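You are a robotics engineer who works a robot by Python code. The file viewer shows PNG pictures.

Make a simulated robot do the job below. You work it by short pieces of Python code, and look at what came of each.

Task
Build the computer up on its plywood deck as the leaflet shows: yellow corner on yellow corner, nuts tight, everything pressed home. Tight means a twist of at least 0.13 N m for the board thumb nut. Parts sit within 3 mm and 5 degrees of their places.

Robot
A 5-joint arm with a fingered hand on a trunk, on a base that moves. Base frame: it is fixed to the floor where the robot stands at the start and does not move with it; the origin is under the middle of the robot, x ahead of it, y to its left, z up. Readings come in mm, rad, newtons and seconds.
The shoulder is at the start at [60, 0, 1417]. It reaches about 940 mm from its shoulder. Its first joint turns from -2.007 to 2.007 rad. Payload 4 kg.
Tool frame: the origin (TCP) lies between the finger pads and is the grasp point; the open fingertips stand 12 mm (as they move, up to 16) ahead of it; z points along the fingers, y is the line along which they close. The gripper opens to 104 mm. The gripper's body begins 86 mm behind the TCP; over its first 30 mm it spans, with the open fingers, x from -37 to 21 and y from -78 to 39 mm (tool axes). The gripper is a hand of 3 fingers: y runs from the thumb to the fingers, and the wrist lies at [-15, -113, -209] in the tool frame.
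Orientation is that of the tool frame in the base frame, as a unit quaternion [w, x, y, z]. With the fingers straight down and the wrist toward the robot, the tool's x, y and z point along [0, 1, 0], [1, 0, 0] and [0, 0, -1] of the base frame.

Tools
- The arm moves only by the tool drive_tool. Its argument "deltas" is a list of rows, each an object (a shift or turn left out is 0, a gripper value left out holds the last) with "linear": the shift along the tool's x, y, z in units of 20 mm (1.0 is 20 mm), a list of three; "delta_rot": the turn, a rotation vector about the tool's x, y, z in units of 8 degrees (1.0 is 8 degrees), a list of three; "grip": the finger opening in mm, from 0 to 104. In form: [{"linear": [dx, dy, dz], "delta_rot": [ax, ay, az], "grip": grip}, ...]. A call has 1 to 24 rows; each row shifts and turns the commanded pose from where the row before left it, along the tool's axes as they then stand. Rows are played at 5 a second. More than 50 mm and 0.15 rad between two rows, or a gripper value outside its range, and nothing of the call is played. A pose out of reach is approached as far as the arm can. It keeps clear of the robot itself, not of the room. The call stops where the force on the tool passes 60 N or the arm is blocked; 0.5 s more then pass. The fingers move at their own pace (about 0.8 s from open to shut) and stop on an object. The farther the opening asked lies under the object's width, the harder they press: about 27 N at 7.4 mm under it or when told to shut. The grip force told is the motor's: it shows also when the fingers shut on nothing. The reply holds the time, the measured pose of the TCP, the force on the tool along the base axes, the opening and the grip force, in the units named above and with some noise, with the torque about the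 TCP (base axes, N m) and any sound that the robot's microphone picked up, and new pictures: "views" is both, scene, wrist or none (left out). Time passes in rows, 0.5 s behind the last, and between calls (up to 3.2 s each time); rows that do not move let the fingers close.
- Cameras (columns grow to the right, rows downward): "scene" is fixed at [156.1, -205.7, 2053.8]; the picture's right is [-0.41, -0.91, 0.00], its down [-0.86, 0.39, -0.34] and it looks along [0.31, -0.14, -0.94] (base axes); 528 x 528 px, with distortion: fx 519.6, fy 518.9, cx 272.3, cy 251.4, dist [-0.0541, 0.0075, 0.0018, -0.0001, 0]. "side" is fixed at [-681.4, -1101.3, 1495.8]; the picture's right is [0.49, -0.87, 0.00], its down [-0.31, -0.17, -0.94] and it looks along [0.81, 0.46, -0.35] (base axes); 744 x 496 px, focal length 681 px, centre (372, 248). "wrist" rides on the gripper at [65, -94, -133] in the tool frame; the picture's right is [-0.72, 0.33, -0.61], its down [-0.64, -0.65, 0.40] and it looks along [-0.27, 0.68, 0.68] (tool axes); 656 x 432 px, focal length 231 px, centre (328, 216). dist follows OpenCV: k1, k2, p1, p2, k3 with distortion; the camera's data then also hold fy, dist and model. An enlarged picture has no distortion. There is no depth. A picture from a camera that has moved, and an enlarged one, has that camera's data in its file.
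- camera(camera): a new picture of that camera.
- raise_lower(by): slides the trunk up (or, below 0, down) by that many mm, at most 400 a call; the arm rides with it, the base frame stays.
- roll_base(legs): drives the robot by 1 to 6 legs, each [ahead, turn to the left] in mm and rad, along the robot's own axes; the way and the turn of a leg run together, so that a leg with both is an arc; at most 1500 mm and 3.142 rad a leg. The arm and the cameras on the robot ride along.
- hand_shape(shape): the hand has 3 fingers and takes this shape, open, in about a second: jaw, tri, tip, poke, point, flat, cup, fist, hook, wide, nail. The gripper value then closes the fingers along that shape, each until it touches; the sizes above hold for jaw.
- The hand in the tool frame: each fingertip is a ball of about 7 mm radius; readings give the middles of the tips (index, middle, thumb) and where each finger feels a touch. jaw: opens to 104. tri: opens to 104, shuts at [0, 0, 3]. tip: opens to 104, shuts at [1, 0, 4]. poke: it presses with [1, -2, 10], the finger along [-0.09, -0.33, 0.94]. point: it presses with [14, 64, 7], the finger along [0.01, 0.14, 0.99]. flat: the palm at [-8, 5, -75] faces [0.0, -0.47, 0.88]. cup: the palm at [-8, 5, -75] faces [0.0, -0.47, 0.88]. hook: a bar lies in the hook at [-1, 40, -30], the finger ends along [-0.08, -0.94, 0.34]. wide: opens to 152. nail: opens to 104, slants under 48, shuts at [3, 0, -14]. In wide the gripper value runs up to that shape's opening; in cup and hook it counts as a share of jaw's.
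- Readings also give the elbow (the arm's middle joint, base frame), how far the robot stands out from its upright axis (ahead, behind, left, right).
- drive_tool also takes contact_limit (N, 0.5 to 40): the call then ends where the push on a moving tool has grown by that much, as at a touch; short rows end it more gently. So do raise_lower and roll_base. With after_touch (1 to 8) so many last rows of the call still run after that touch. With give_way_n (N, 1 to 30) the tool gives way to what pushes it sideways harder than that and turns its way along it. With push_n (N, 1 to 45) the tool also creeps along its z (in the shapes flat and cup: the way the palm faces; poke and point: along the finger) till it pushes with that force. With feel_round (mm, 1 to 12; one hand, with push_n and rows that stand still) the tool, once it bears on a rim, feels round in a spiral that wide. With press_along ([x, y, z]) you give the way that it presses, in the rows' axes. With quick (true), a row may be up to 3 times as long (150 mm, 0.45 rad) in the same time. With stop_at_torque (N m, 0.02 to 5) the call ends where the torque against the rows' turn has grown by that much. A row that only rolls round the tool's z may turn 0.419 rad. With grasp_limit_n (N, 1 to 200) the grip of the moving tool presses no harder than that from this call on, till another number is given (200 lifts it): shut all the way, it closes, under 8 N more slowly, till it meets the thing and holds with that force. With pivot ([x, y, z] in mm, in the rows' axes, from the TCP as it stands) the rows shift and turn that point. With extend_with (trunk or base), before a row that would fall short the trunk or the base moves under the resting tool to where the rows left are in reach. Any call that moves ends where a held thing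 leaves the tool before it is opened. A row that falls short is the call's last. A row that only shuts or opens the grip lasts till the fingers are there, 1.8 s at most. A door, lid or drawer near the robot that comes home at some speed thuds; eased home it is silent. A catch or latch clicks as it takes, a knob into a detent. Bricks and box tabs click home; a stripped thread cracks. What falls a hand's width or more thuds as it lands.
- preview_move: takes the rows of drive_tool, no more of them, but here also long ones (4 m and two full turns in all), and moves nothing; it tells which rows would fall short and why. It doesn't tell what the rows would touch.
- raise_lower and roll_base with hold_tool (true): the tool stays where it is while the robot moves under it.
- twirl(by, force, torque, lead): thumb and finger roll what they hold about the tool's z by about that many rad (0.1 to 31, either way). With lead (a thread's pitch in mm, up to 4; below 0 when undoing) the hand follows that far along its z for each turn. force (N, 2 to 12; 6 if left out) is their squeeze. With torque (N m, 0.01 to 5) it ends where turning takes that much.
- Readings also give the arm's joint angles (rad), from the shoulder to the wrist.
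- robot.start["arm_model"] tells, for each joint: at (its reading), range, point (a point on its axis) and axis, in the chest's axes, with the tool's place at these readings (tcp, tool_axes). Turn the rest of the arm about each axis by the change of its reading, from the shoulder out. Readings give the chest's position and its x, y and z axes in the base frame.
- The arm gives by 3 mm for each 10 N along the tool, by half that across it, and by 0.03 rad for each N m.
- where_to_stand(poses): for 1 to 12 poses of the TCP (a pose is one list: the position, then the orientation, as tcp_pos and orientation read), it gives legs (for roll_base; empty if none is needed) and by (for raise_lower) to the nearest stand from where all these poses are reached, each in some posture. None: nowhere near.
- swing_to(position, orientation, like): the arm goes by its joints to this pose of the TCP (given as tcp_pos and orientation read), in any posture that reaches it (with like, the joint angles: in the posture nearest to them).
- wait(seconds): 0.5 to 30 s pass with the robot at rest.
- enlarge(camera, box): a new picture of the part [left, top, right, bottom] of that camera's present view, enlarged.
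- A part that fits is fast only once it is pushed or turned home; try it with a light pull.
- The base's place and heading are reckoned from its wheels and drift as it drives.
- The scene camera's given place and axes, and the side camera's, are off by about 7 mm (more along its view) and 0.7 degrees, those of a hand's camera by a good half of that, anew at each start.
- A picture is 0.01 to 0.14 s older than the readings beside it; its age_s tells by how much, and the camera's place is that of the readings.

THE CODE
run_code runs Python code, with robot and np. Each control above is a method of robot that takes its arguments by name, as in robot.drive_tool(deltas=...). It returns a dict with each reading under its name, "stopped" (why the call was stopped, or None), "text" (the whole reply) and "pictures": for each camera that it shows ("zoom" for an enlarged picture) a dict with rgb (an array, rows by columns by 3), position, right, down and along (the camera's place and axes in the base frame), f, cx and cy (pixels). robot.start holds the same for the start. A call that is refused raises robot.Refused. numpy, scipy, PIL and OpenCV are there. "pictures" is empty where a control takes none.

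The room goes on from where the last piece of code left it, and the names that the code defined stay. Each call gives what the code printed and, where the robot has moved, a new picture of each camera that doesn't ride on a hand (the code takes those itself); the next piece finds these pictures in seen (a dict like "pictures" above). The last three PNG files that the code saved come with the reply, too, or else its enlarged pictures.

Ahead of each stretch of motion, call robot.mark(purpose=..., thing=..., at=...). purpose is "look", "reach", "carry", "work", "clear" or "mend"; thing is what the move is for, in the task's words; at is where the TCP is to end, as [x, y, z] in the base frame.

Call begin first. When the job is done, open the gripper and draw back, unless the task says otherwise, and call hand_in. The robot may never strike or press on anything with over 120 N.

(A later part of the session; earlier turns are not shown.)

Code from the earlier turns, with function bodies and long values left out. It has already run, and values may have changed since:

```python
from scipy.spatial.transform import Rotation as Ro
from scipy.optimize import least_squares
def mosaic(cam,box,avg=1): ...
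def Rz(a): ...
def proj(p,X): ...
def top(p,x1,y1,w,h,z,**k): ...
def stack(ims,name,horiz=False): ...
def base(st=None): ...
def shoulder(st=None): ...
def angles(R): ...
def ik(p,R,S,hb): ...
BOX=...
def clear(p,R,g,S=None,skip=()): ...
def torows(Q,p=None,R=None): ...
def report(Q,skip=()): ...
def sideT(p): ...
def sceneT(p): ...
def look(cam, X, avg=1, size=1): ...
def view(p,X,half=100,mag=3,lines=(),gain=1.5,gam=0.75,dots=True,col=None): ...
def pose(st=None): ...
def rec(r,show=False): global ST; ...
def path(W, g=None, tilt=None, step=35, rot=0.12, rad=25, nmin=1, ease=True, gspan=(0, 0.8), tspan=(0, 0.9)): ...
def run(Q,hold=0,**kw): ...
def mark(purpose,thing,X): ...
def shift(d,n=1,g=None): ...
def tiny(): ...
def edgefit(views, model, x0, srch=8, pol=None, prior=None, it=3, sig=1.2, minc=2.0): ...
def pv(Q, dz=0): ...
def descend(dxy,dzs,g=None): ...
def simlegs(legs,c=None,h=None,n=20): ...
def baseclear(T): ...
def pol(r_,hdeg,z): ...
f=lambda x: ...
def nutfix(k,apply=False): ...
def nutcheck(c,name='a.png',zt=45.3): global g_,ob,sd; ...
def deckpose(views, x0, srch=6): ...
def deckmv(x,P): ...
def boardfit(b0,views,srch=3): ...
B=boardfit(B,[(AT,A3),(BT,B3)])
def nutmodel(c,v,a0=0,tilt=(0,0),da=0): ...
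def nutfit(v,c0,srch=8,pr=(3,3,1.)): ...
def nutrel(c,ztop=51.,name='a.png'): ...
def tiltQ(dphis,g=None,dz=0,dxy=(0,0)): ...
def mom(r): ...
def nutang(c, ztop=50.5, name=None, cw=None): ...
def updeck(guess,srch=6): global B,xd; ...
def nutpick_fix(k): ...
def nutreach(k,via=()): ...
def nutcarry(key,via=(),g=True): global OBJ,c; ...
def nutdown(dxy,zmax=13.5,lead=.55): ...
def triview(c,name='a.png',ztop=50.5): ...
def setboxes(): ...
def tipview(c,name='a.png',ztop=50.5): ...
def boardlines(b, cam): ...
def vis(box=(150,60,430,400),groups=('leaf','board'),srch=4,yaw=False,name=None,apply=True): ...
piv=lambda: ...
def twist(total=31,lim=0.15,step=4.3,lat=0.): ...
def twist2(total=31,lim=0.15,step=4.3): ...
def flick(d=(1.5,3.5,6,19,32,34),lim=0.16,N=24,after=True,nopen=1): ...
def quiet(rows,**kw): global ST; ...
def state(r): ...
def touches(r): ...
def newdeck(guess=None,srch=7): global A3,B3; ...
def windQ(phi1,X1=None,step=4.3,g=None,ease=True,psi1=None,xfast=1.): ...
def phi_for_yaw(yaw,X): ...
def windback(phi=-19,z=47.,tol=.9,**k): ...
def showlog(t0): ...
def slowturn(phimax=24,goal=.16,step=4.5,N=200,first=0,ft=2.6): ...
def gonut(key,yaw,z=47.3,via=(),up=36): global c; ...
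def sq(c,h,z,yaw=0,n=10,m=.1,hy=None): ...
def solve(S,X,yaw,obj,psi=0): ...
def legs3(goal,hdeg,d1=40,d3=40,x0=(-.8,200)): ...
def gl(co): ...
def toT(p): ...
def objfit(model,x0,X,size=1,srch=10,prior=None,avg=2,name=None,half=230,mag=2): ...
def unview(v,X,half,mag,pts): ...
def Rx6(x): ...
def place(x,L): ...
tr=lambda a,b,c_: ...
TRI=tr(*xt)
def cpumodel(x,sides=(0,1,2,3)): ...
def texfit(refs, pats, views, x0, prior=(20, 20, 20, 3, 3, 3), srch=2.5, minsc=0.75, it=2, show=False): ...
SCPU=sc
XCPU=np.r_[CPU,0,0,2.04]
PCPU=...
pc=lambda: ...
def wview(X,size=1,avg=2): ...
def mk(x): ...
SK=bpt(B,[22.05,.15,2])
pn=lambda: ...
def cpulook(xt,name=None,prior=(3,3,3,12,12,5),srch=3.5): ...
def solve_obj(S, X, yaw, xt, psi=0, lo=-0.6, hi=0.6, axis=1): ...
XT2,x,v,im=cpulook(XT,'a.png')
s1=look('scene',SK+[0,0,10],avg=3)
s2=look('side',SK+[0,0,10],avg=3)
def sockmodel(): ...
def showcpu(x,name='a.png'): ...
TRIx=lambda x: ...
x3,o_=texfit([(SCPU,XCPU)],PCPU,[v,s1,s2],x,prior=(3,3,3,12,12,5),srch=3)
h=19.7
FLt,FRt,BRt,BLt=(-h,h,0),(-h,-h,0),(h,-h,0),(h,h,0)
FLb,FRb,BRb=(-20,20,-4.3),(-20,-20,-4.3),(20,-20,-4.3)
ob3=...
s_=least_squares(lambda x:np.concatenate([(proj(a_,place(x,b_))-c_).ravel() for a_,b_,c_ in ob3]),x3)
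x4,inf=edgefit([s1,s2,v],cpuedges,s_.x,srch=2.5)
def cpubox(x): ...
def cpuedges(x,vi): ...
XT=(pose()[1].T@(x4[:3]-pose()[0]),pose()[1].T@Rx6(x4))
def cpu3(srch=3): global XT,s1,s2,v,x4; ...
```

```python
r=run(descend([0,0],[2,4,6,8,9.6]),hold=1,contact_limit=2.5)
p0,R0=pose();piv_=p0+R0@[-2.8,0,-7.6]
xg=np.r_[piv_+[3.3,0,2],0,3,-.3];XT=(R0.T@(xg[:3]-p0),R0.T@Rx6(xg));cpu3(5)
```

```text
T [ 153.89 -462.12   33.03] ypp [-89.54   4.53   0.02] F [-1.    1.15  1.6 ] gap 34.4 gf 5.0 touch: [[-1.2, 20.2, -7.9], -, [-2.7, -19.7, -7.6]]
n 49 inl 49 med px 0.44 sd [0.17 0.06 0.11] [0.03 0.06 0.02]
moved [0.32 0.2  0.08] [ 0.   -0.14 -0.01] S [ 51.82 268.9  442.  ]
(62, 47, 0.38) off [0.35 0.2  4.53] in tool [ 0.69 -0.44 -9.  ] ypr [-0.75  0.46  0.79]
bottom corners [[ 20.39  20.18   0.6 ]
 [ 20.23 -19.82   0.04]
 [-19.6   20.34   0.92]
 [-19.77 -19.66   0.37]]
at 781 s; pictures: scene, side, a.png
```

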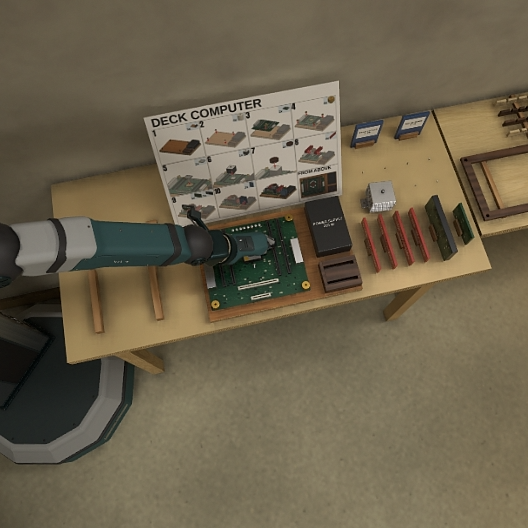

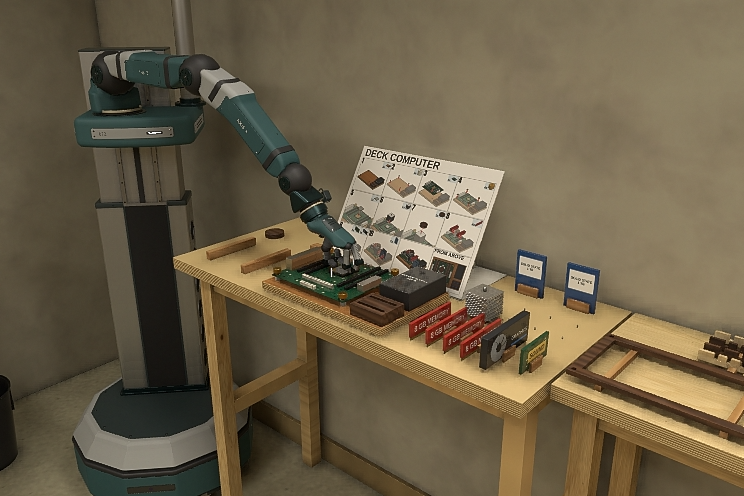

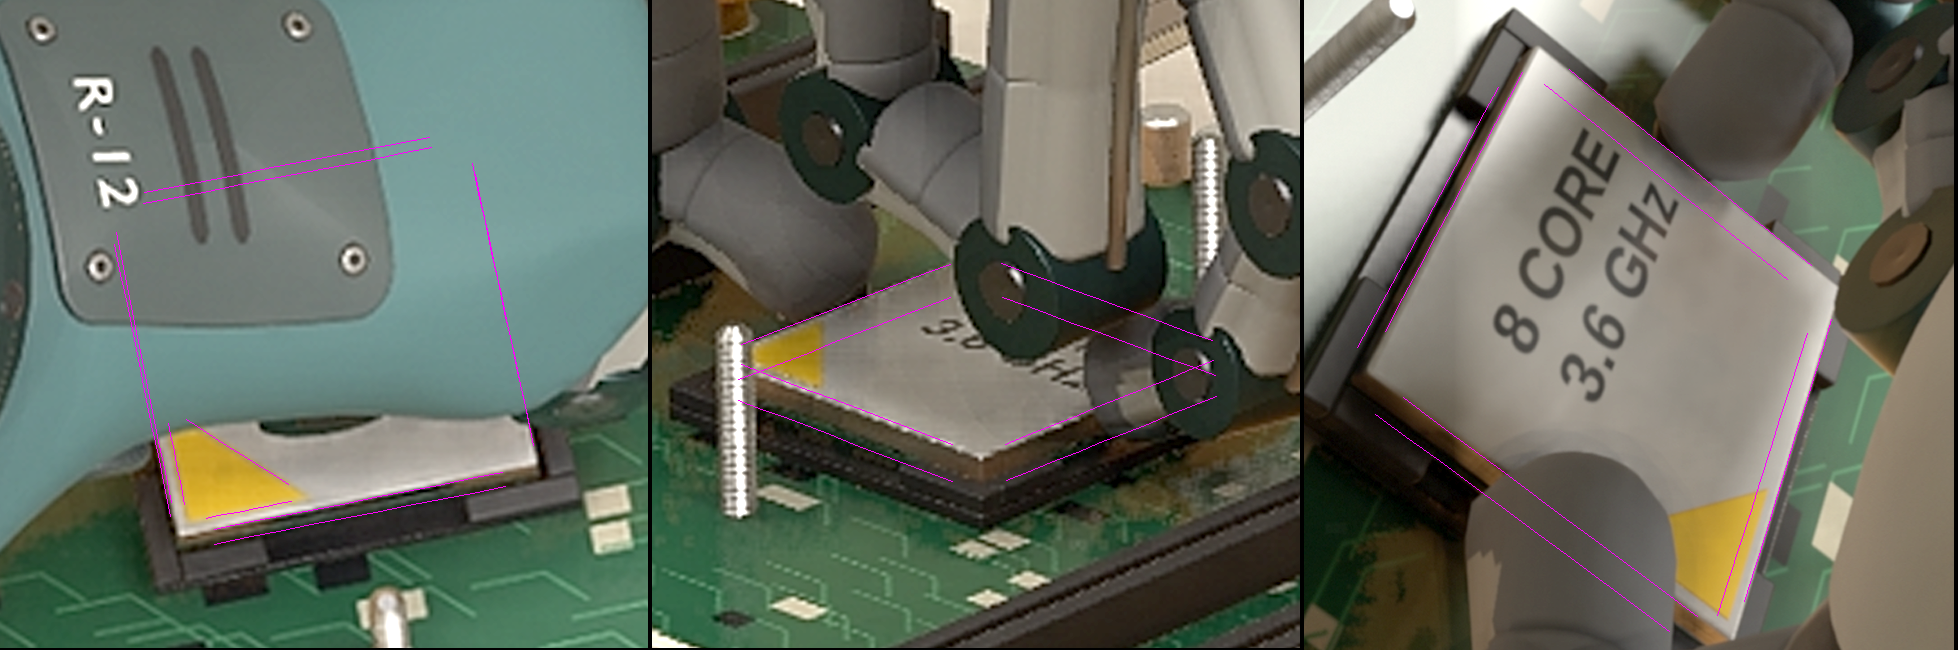

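```python
p0=pose()[0];mark('work','processor',p0+[0,0,4])
r=rec(robot.drive_tool(deltas=[{'grip':45.}]+torows(shift([0,0,8.5],2))+[{'grip':16.}],grasp_limit_n=200));print(r['fingertips'])
x_=r['fingertips'];
r=run(descend([0,0],[3,5,7,9,11]),contact_limit=16);print(r['text'][-330:])
s2=look('side',SK+[0,0,8],avg=2);s1=look('scene',SK+[0,0,8],avg=2)
stack([view(s1,SK+[0,0,8],110,3.6),view(s2,SK+[0,0,8],110,3.6)],'a.png',True)
```

```text
T [ 154.29 -461.61   39.92] ypp [-89.53   4.52   0.13] F [-0.41  0.64 -0.2 ] gap 16.4 gf 0.0
[[3.1, 15.2, -14.4], [-9.1, -4.7, -47.2], [1.9, -16.3, -16.0]]
T [ 154.33 -461.94   33.82] ypp [-89.53   4.53   0.02] F [-0.51  1.23  7.3 ] gap 16.5 gf 0.0 touch: [[3.8, 15.9, -6.8], -, [-2.3, -15.8, -7.1]]
, 87.8, 1314.5]
joints allow a turn about the tool's z of: [0.0, 0.0]
trunk travel left (down, up): [-815.0, 175.0]
robot x, y, heading: [621.0, 469.4, -2.469]
stands out: [587.0, 286.0, 612.0, 326.0]
chest position: [620.8, 465.1, 1303.0]
chest axes: [[-0.7825, -0.6226, 0.0005], [0.6226, -0.7825, 0.0005], [0.0001, 0.0007, 1.0]]
at 786 s; pictures: scene, side, a.png
```

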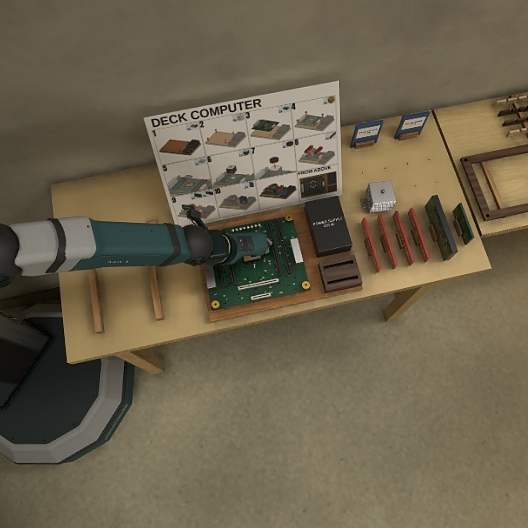

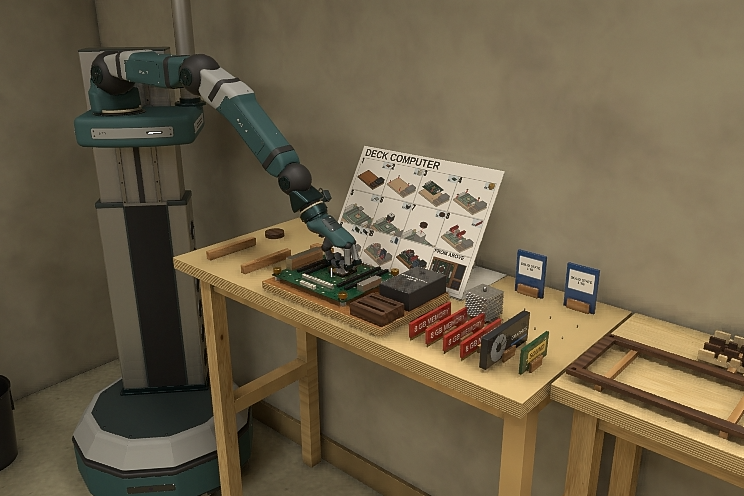

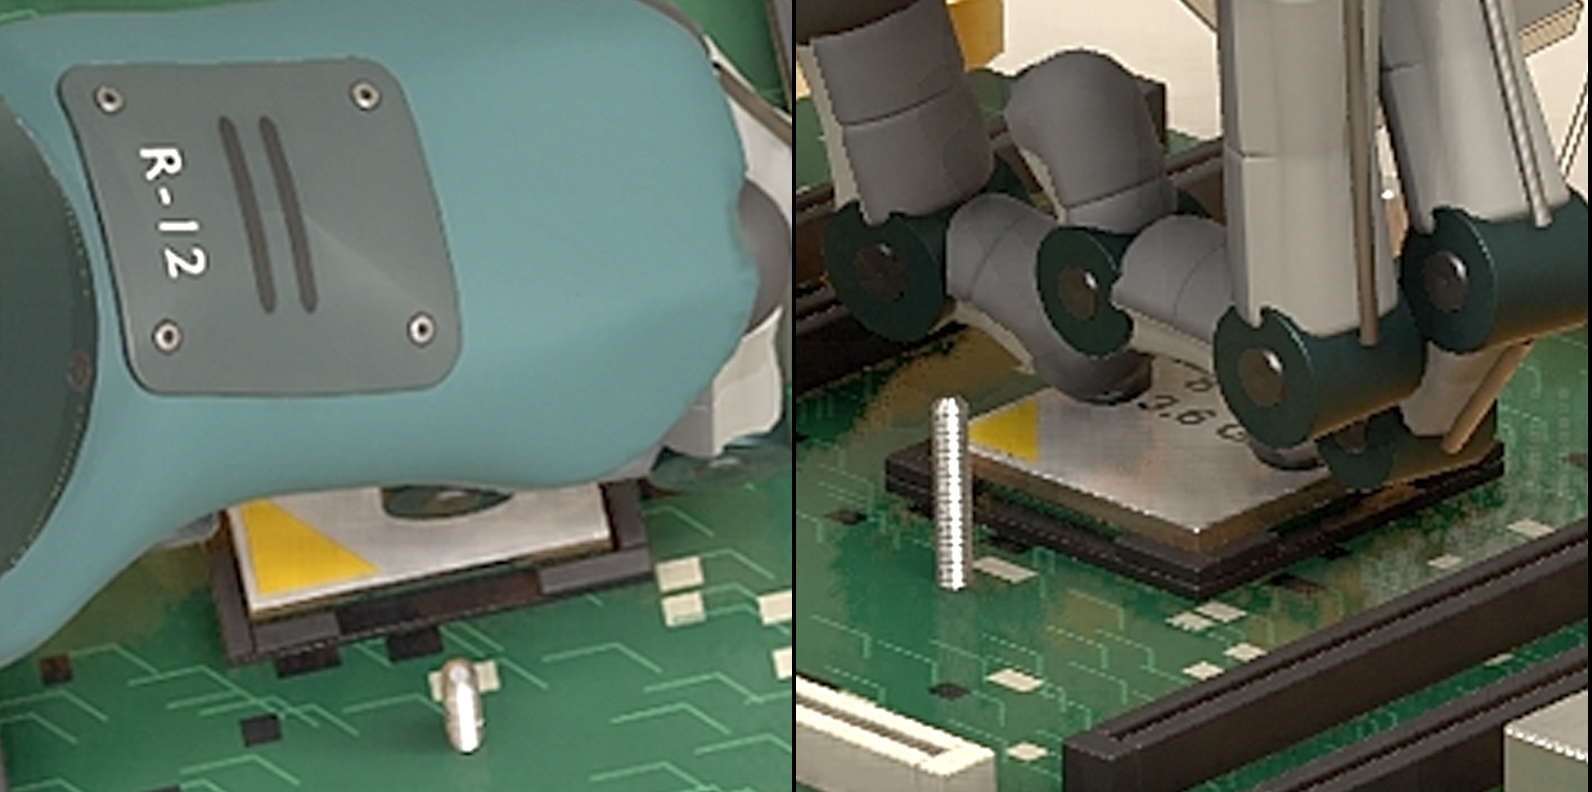

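```python
r=rec(robot.drive_tool(deltas=[{}]*4,push_n=16));print(r['fingertips'],[l_ for l_ in r['text'].split('\n') if 'sound' in l_ or 'click' in l_])
p0=pose()[0];G=pol(440,-78,135);mark('clear','processor',G)
Q=path([p0+[0,0,62],G],tilt=(0,0),step=36,rad=30);print(pv(Q));run(Q)
A6=sceneT(mosaic('scene',[180,170,380,335],2));B6=sideT(mosaic('side',[240,230,470,345],2))
x,o_=texfit([(SCPU,XCPU)],PCPU,[A6],np.r_[SK+[0,0,4.2],0,0,-.9],prior=(3,3,.1,.1,.1,3),srch=2)
x,inf=edgefit([A6,B6],lambda x,vi:[place(x,l_) for l_ in sq([0,0],19.72,0,n=12)+TRI],x,srch=2.5);print(x[:3]-SK,np.degrees(x[3:]/100),inf)
stack([view(A6,SK+[0,0,8],110,3.6),view(B6,SK+[0,0,8],110,3.6)],'a.png',True)
```

```text
T [ 154.44 -463.89   33.24] ypp [-89.54   4.56  -0.27] F [-2.14  3.09 15.6 ] gap 15.6 gf 0.0 mean force: [-0.48, 2.73, 13.28] touch: [[3.9, 15.9, -8.0], -, [-2.3, -15.7, -8.5]]
[[3.1, 14.7, -13.6], [-9.1, -4.7, -47.2], [2.2, -15.3, -16.8]] []
every row is in reach
T [ 143.43 -158.12  128.28] ypp [-80.07   0.1    0.12] F [ 1.08  0.18 -0.2 ] gap 16.4 gf 0.1
tex [ 153.92 -461.57   41.8    -0.      0.     -0.79] n 8 px 0.04 sd [0.08 0.09 0.1  0.1  0.1  0.84]
[0.35 0.2  3.98] [ 0.16 -0.18 -0.47] (127, 112, 0.21)
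at 789 s; pictures: scene, side, a.png
```

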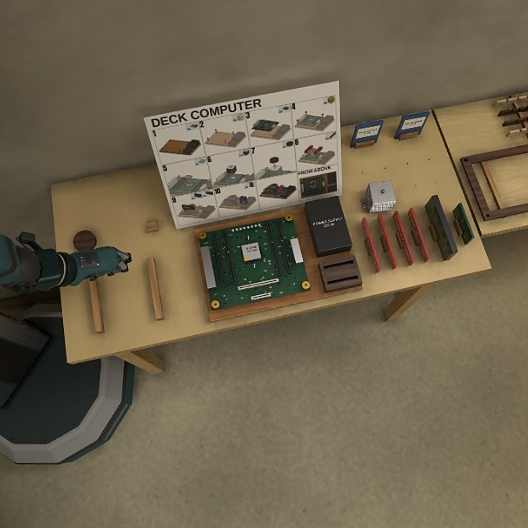

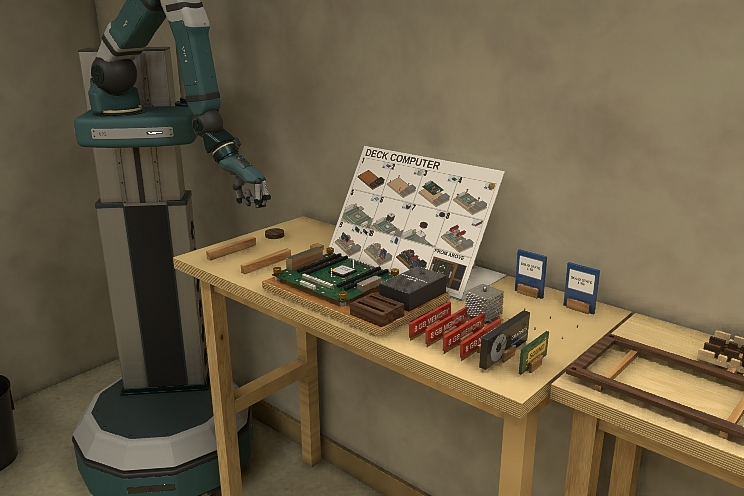

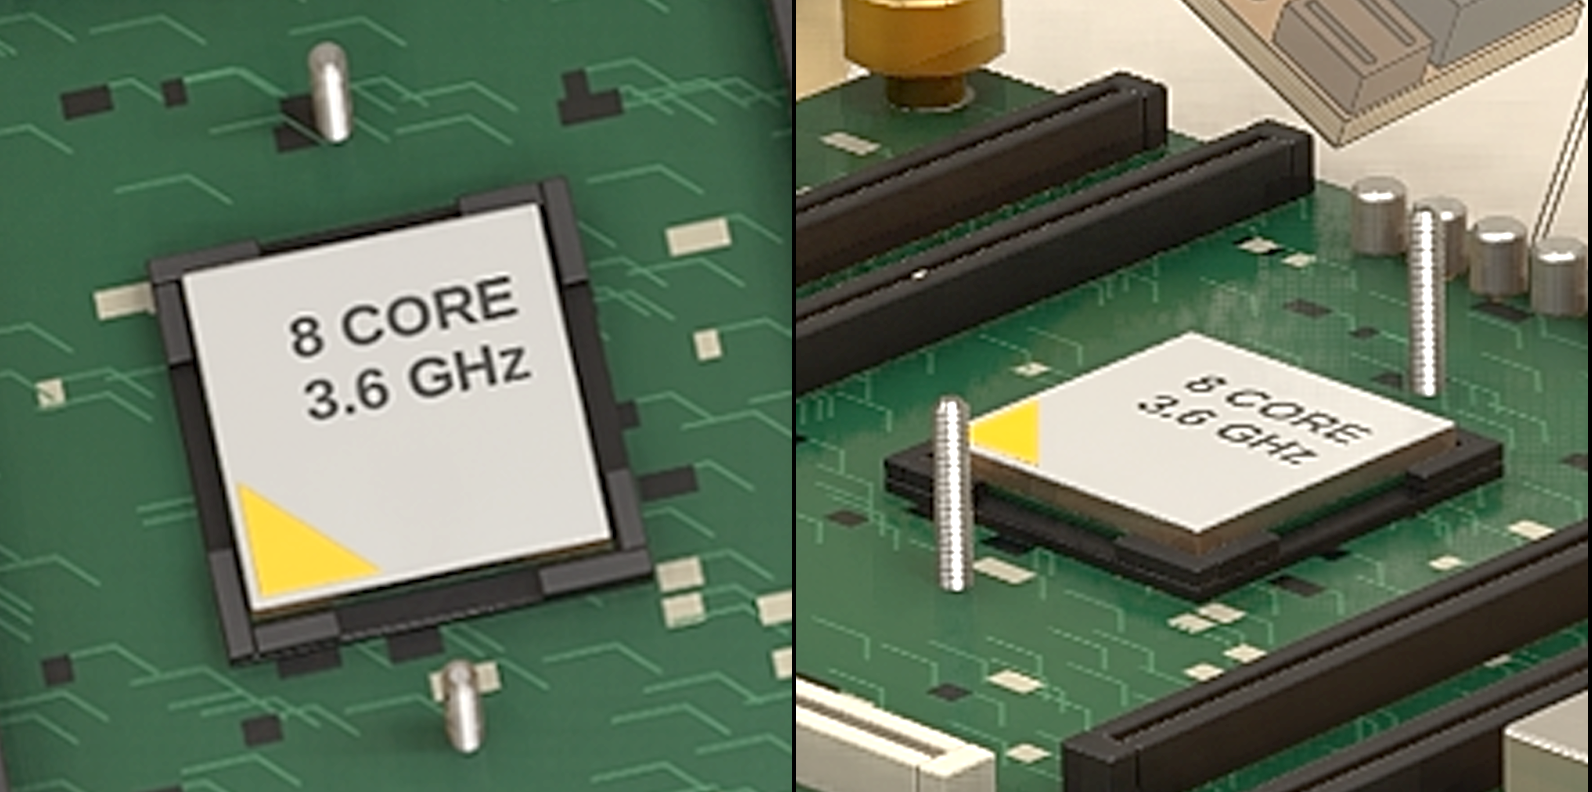

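```python
H0=np.array([226,-798,61.9])
h1=look('scene',H0-[0,0,30],avg=4);h2=look('side',H0-[0,0,30],avg=4)
stack([view(h1,H0-[0,0,30],160,3),view(h2,H0-[0,0,25],160,3)],'a.png',True)
x,inf=edgefit([h1,h2],lambda x,vi:sq(x[:2],x[4],x[2],x[3]/100,n=14),np.r_[H0,-9.6,28],srch=4);print(x,inf);HS=x.copy()
stack([top(h1,H0[0]+50,H0[1]+60,120,100,z_,s=8,grid=10,gain=1.5) for z_ in (3,61.9)],'b.png',True)
```

```text
[ 225.88 -798.32   62.     -9.78   27.88] (110, 95, 0.36)
at 789 s; pictures: a.png, b.png
```

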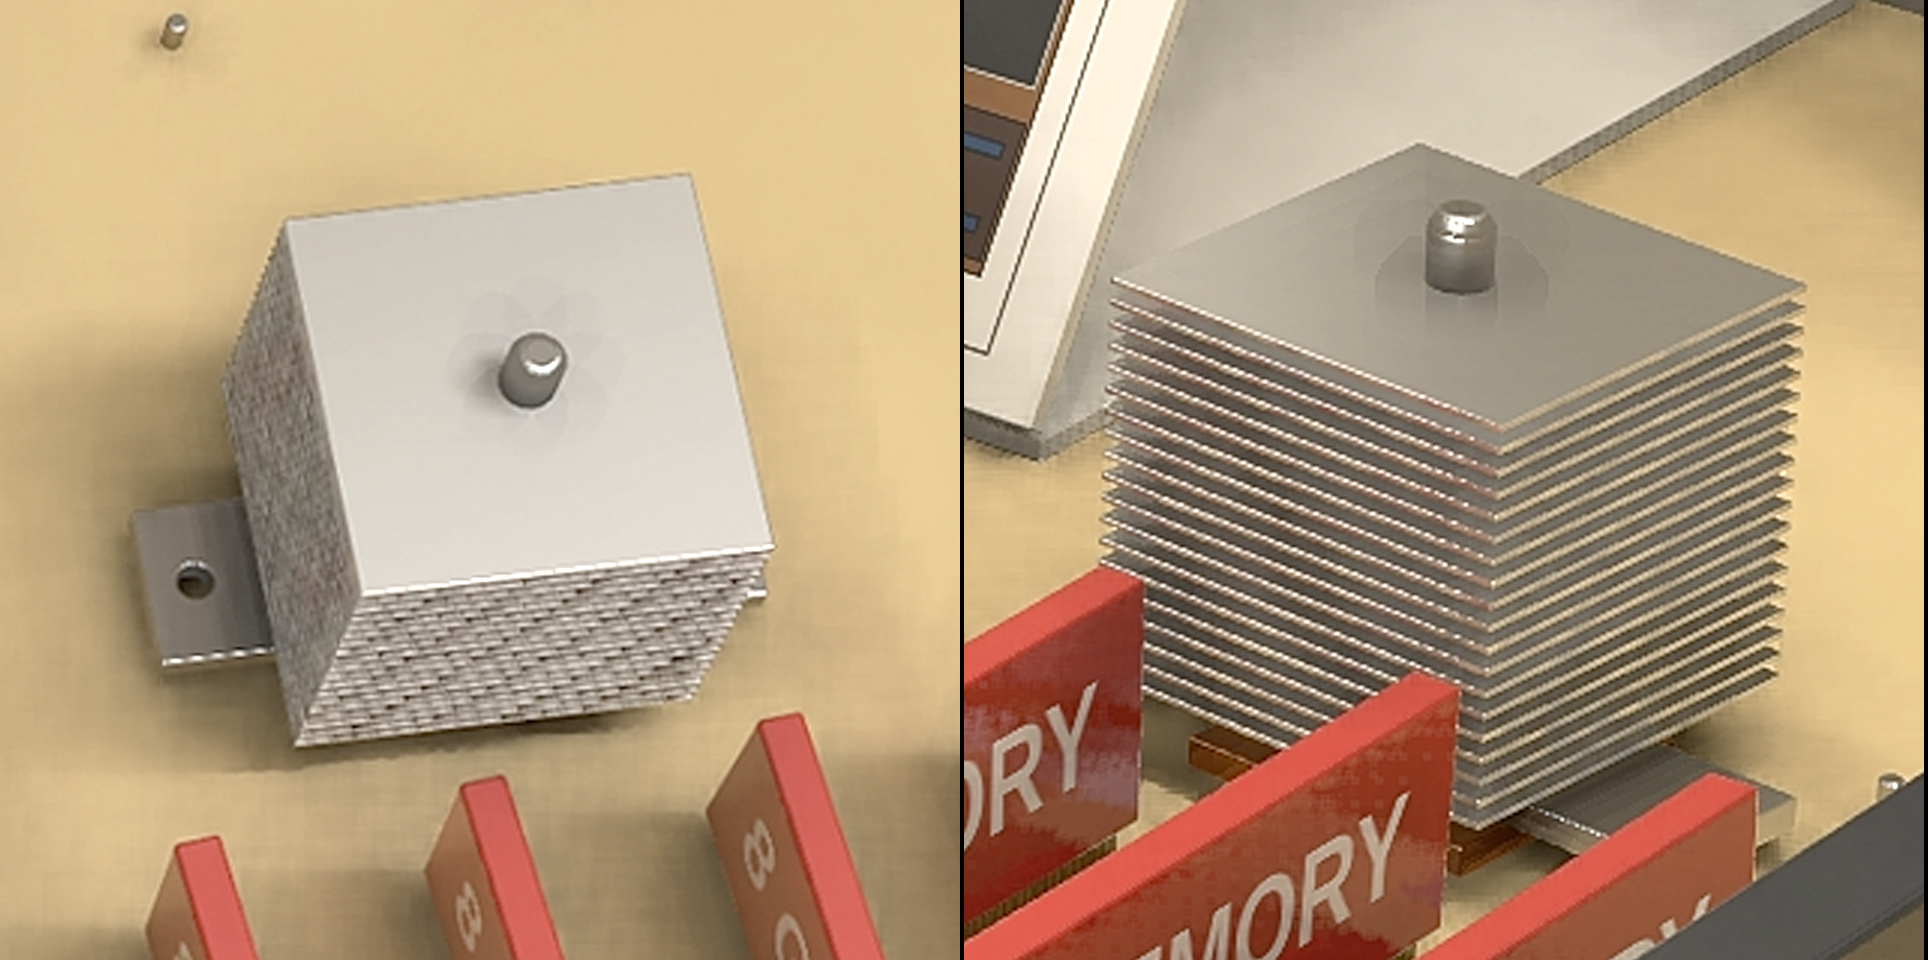

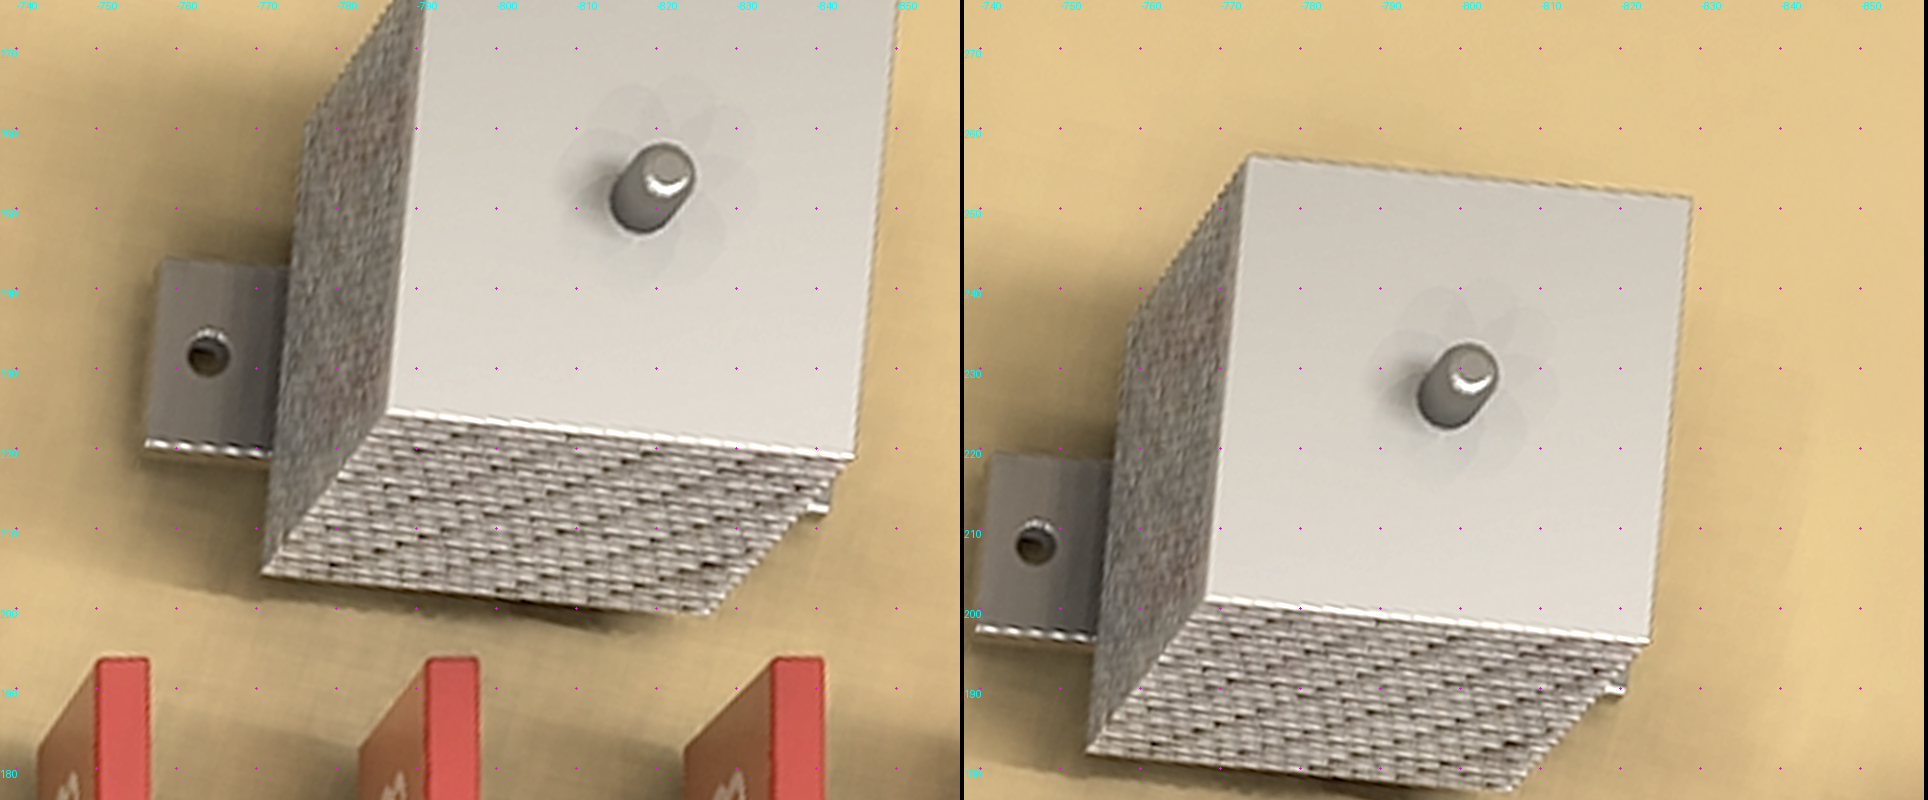

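```python
h0=base()[1]
def mk(x): return [[10,np.radians(-179)-h0],[x[0],np.radians(89)],[x[1],0]]
s_=least_squares(lambda x:simlegs(mk(x))[-1,:2]-[-275,-300],[550,270]);legs=[[round(float(a_),1),round(float(b_),4)] for a_,b_ in mk(s_.x)]
T_=simlegs(legs);bc=baseclear(T_);print(legs,T_[-1,:2],np.degrees(T_[-1,2]),bc)
if bc['legL']>=33:
    mark('reach','heat sink',[HS[0],HS[1],50])
    r=rec(robot.hand_shape(shape='jaw'))
    r=rec(robot.roll_base(legs=legs));print(base(),shoulder())
    q=vis((100,0,560,432),srch=18,yaw=True,name='w.png');print(base(),shoulder())
```

```text
[[10.0, -0.82], [565.9, 1.5533], [245.5, 0.0]] [-274.99 -300.01] -90.00184138885052 {'legL': 36, 'legR': 449, 'bin': 169, 'wall': 68}
T [ 143.52 -158.19  128.13] ypp [-80.16   0.17   0.3 ] F [ 0.21 -0.07 -0.2 ] gap 93.6 gf 0.1
T [-209.73 -168.2   128.66] ypp [-105.59    0.17    0.18] F [0.26 0.25 0.6 ] gap 97.4 gf 0.0 stops so far: 1 stopped in leg 2: the robot was blocked (the scanner: something stands in the base's way); the commanded pose is now the measured one
(array([-49.78, 282.01, 442.9 ]), np.float64(-2.747826457454005)) [-106.61  259.38  442.9 ]
few 0
(array([-49.78, 282.01, 442.9 ]), np.float64(-2.747826457454005)) [-106.61  259.38  442.9 ]
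at 802 s; pictures: scene, side, 4628_zoom.png, 4629_zoom.png, 4630_zoom.png
```

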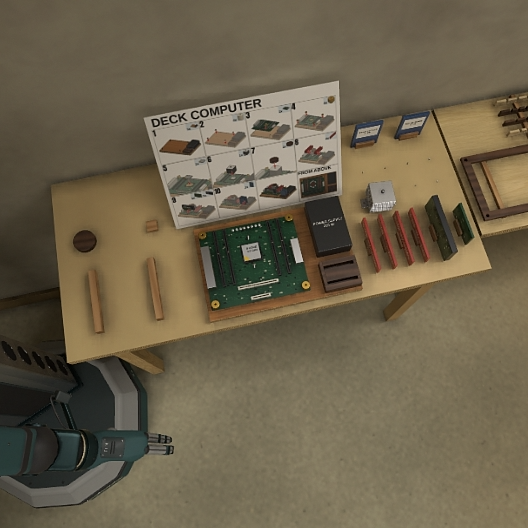

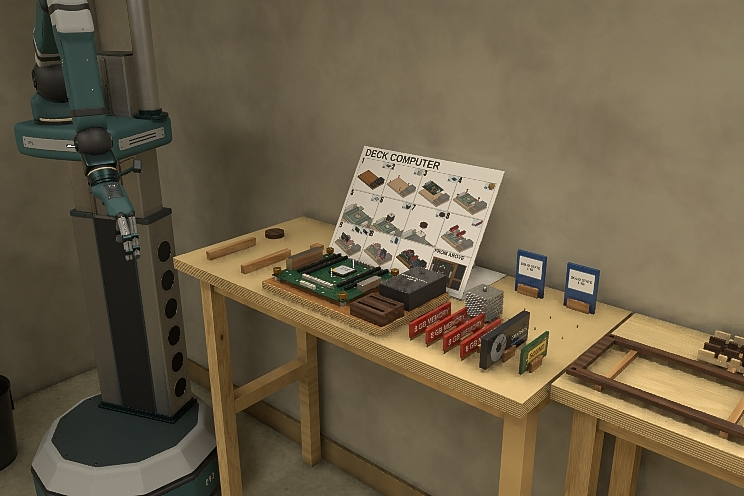

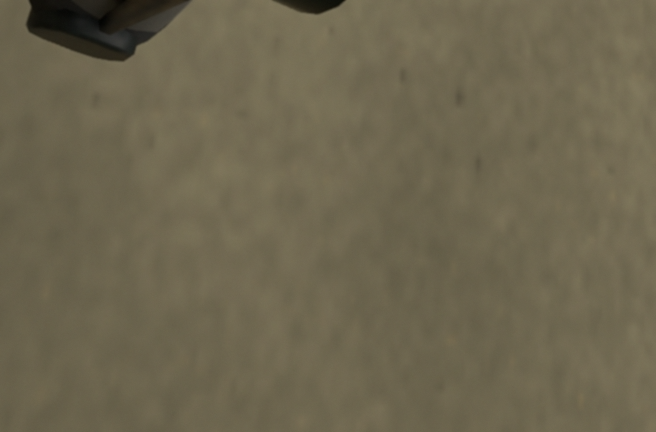

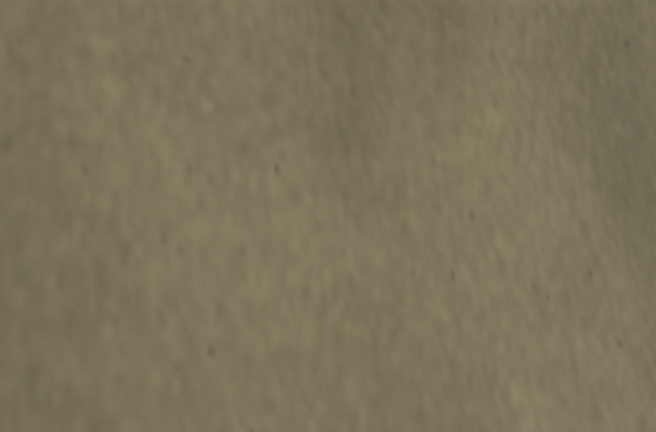

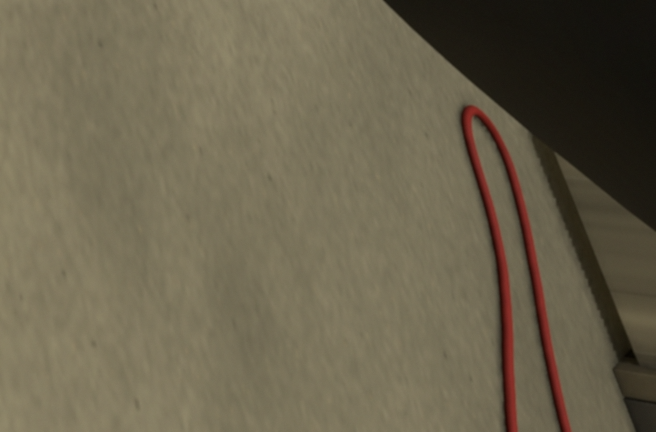

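```python
def baseclear(T):
    n_=np.c_[-np.sin(T[:,2]),np.cos(T[:,2])]*40;C=np.vstack([T[:,:2]+n_,T[:,:2]-n_])
    def dbox(lo,hi): return np.linalg.norm(np.maximum(0,np.maximum(np.array(lo)-C,C-np.array(hi))),axis=1).min()-286
    return dict(legL=round(dbox([58,-68],[400,-26])),legR=round(dbox([58,-1100],[400,-955])),bin=round(np.linalg.norm(C-[-315,815],axis=1).min()-286-140),wall=round(446-286-C[:,0].max()))
h0=base()[1]
def mk(x): return [[70,np.radians(-170)-h0],[x[0],np.radians(92)],[x[1],np.radians(-6)]]
s_=least_squares(lambda x:simlegs(mk(x))[-1,:2]-[-292,-290],[450,270]);legs=[[round(float(a_),1),round(float(b_),4)] for a_,b_ in mk(s_.x)]
T_=simlegs(legs);print(legs,T_[-1,:2],np.degrees(T_[-1,2]),[baseclear(t[None])['legL'] for t in T_[::3]]);tiny()
```

```text
[[70.0, -0.2192], [424.4, 1.6057], [240.1, -0.1047]] [-291.97 -289.95] -83.99712866662959 [0, 0, 1, 3, 5, 9, 13, 28, 45, 58, 67, 70, 69, 62, 55, 52, 53, 58, 68, 82]
at 802 s; pictures: t.png
```

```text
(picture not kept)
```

```python
def mk(x): return [[50,np.radians(-182)-h0],[x[0],np.radians(104)],[x[1],np.radians(-6)]]
s_=least_squares(lambda x:simlegs(mk(x))[-1,:2]-[-292,-290],[450,270]);legs=[[round(float(a_),1),round(float(b_),4)] for a_,b_ in mk(s_.x)]
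T_=simlegs(legs);print(legs,T_[-1,:2],np.degrees(T_[-1,2]),[baseclear(t[None])['legL'] for t in T_[::3]])
r=rec(robot.roll_base(legs=legs));print(base(),shoulder())
q=vis((100,0,560,432),srch=20,yaw=True,name='w.png');print(base(),shoulder())
```

```text
[[50.0, -0.4287], [425.8, 1.8151], [283.5, -0.1047]] [-292.03 -290.03] -84.0028582445815 [0, 0, 2, 4, 7, 11, 16, 36, 58, 74, 83, 86, 81, 70, 61, 53, 51, 55, 65, 80]
T [ 109.14 -557.4   128.47] ypp [-30.81   0.17   0.24] F [-0.33  0.15  0.1 ] gap 97.4 gf 0.0 stops so far: 1 cut short: leg 2
(array([-283.55, -287.85,  443.  ]), np.float64(-1.4447292423492337)) [-276.04 -347.43  443.  ]
n 149 inl 144 med px 0.57 sd [0.14 0.12 0.2 ] [0.02 0.04 0.02]
moved [-1.29 -2.33 -0.45] [ 0.13  0.07 -0.6 ] S [-275.11 -345.73  442.55]
(array([-282.  , -286.08,  442.55]), np.float64(-1.4552143713887822)) [-275.11 -345.73  442.55]
at 815 s; pictures: scene, side, w.png
```

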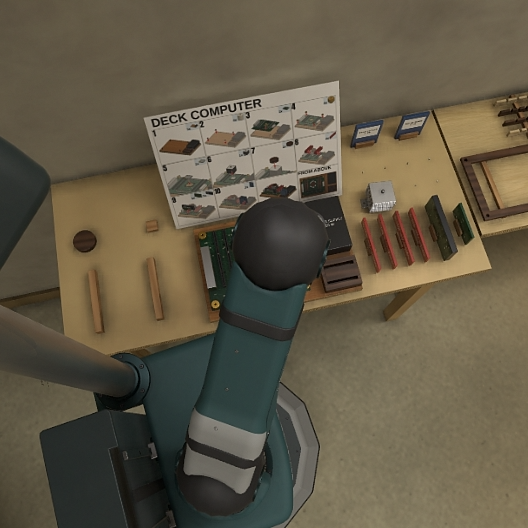

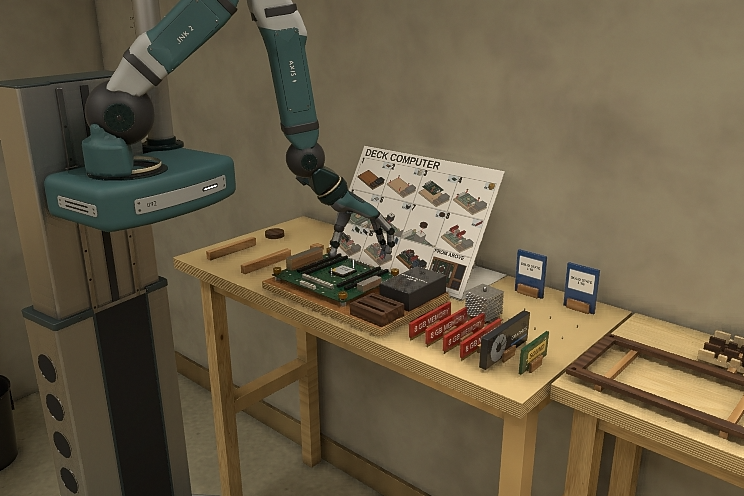

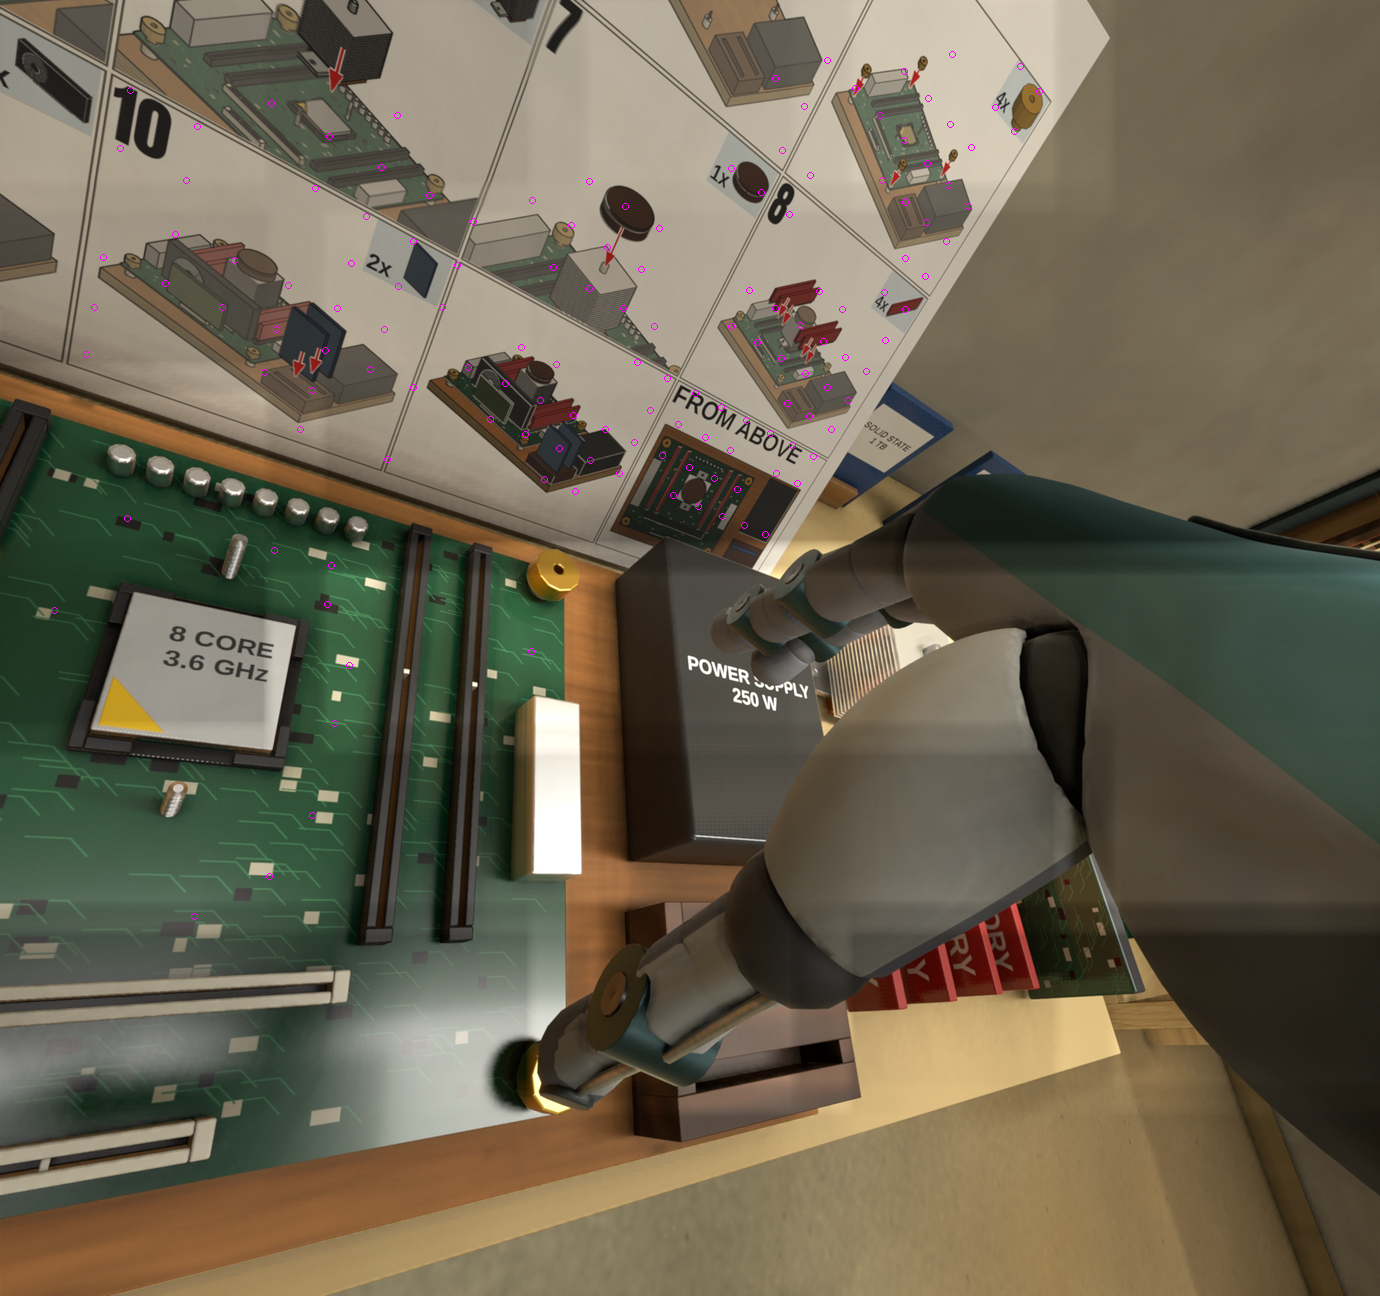

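```python
W815=q
BOX['hs']=([196,-829,0],[256.5,-768,62])
PJ=np.array([-1.,-.5,3.5]);pj=lambda:pose()[0]+pose()[1]@PJ
S=shoulder();yawh=np.degrees(HS[3]/100);Xh=np.r_[HS[:2],46.5]
ph,Gp,Rp=solve(S,Xh,yawh,PJ);print(np.degrees(ph),Gp,ik(Gp,Rp,S,base()[1]),clear(Gp,Rp,72,S,skip=('hs','hspin')))
mark('reach','heat sink',Gp)
Q=path([Gp+[-4,14,78],Gp+[0,0,36]],g=73,tilt=(ph,0),step=38,rot=.13,tspan=(0,.8));report(Q);print(pv(Q))
run(Q,hold=1);print(ST['fingertips'])
q=vis((100,0,560,432),srch=5,name='w.png');print(pj()-Xh,np.degrees(angles(pose()[1])))
```

```text
-31.872951881013396 [ 226.64 -795.68   48.94] (array([-0.75,  1.19,  1.47, -0.35, -0.8 ]), array([ -25.23, -560.07,  532.69]), np.float64(564.5439174317182)) (3.2, 'ram', 8)
rows 11 clear (13.7, 'hs', 0, 10) | q (array([-0.89,  0.69,  1.53, -0.47, -0.8 ]), array([-0.75,  1.1 ,  2.28, -0.31, -0.01]), 552)
every row is in reach
T [ 225.59 -796.32   83.89] ypp [ -5.53 -31.86   0.26] F [0.3  0.05 0.7 ] gap 70.9 gf 0.1 stops so far: 1
[[5.9, 44.0, 3.6], [-10.3, 44.3, 4.6], [0.4, -43.7, 2.9]]
n 13 inl 13 med px 0.32 sd [0.41 1.49 0.78] [0.25 0.26 0.42]
moved [-0.55  0.39  0.64] [ 0.01  0.11 -0.19] S [-274.49 -345.8   442.89]
[-1.6  -0.24 35.58] [ -5.53 -31.86   0.26]
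at 819 s; pictures: scene, side, w.png
```

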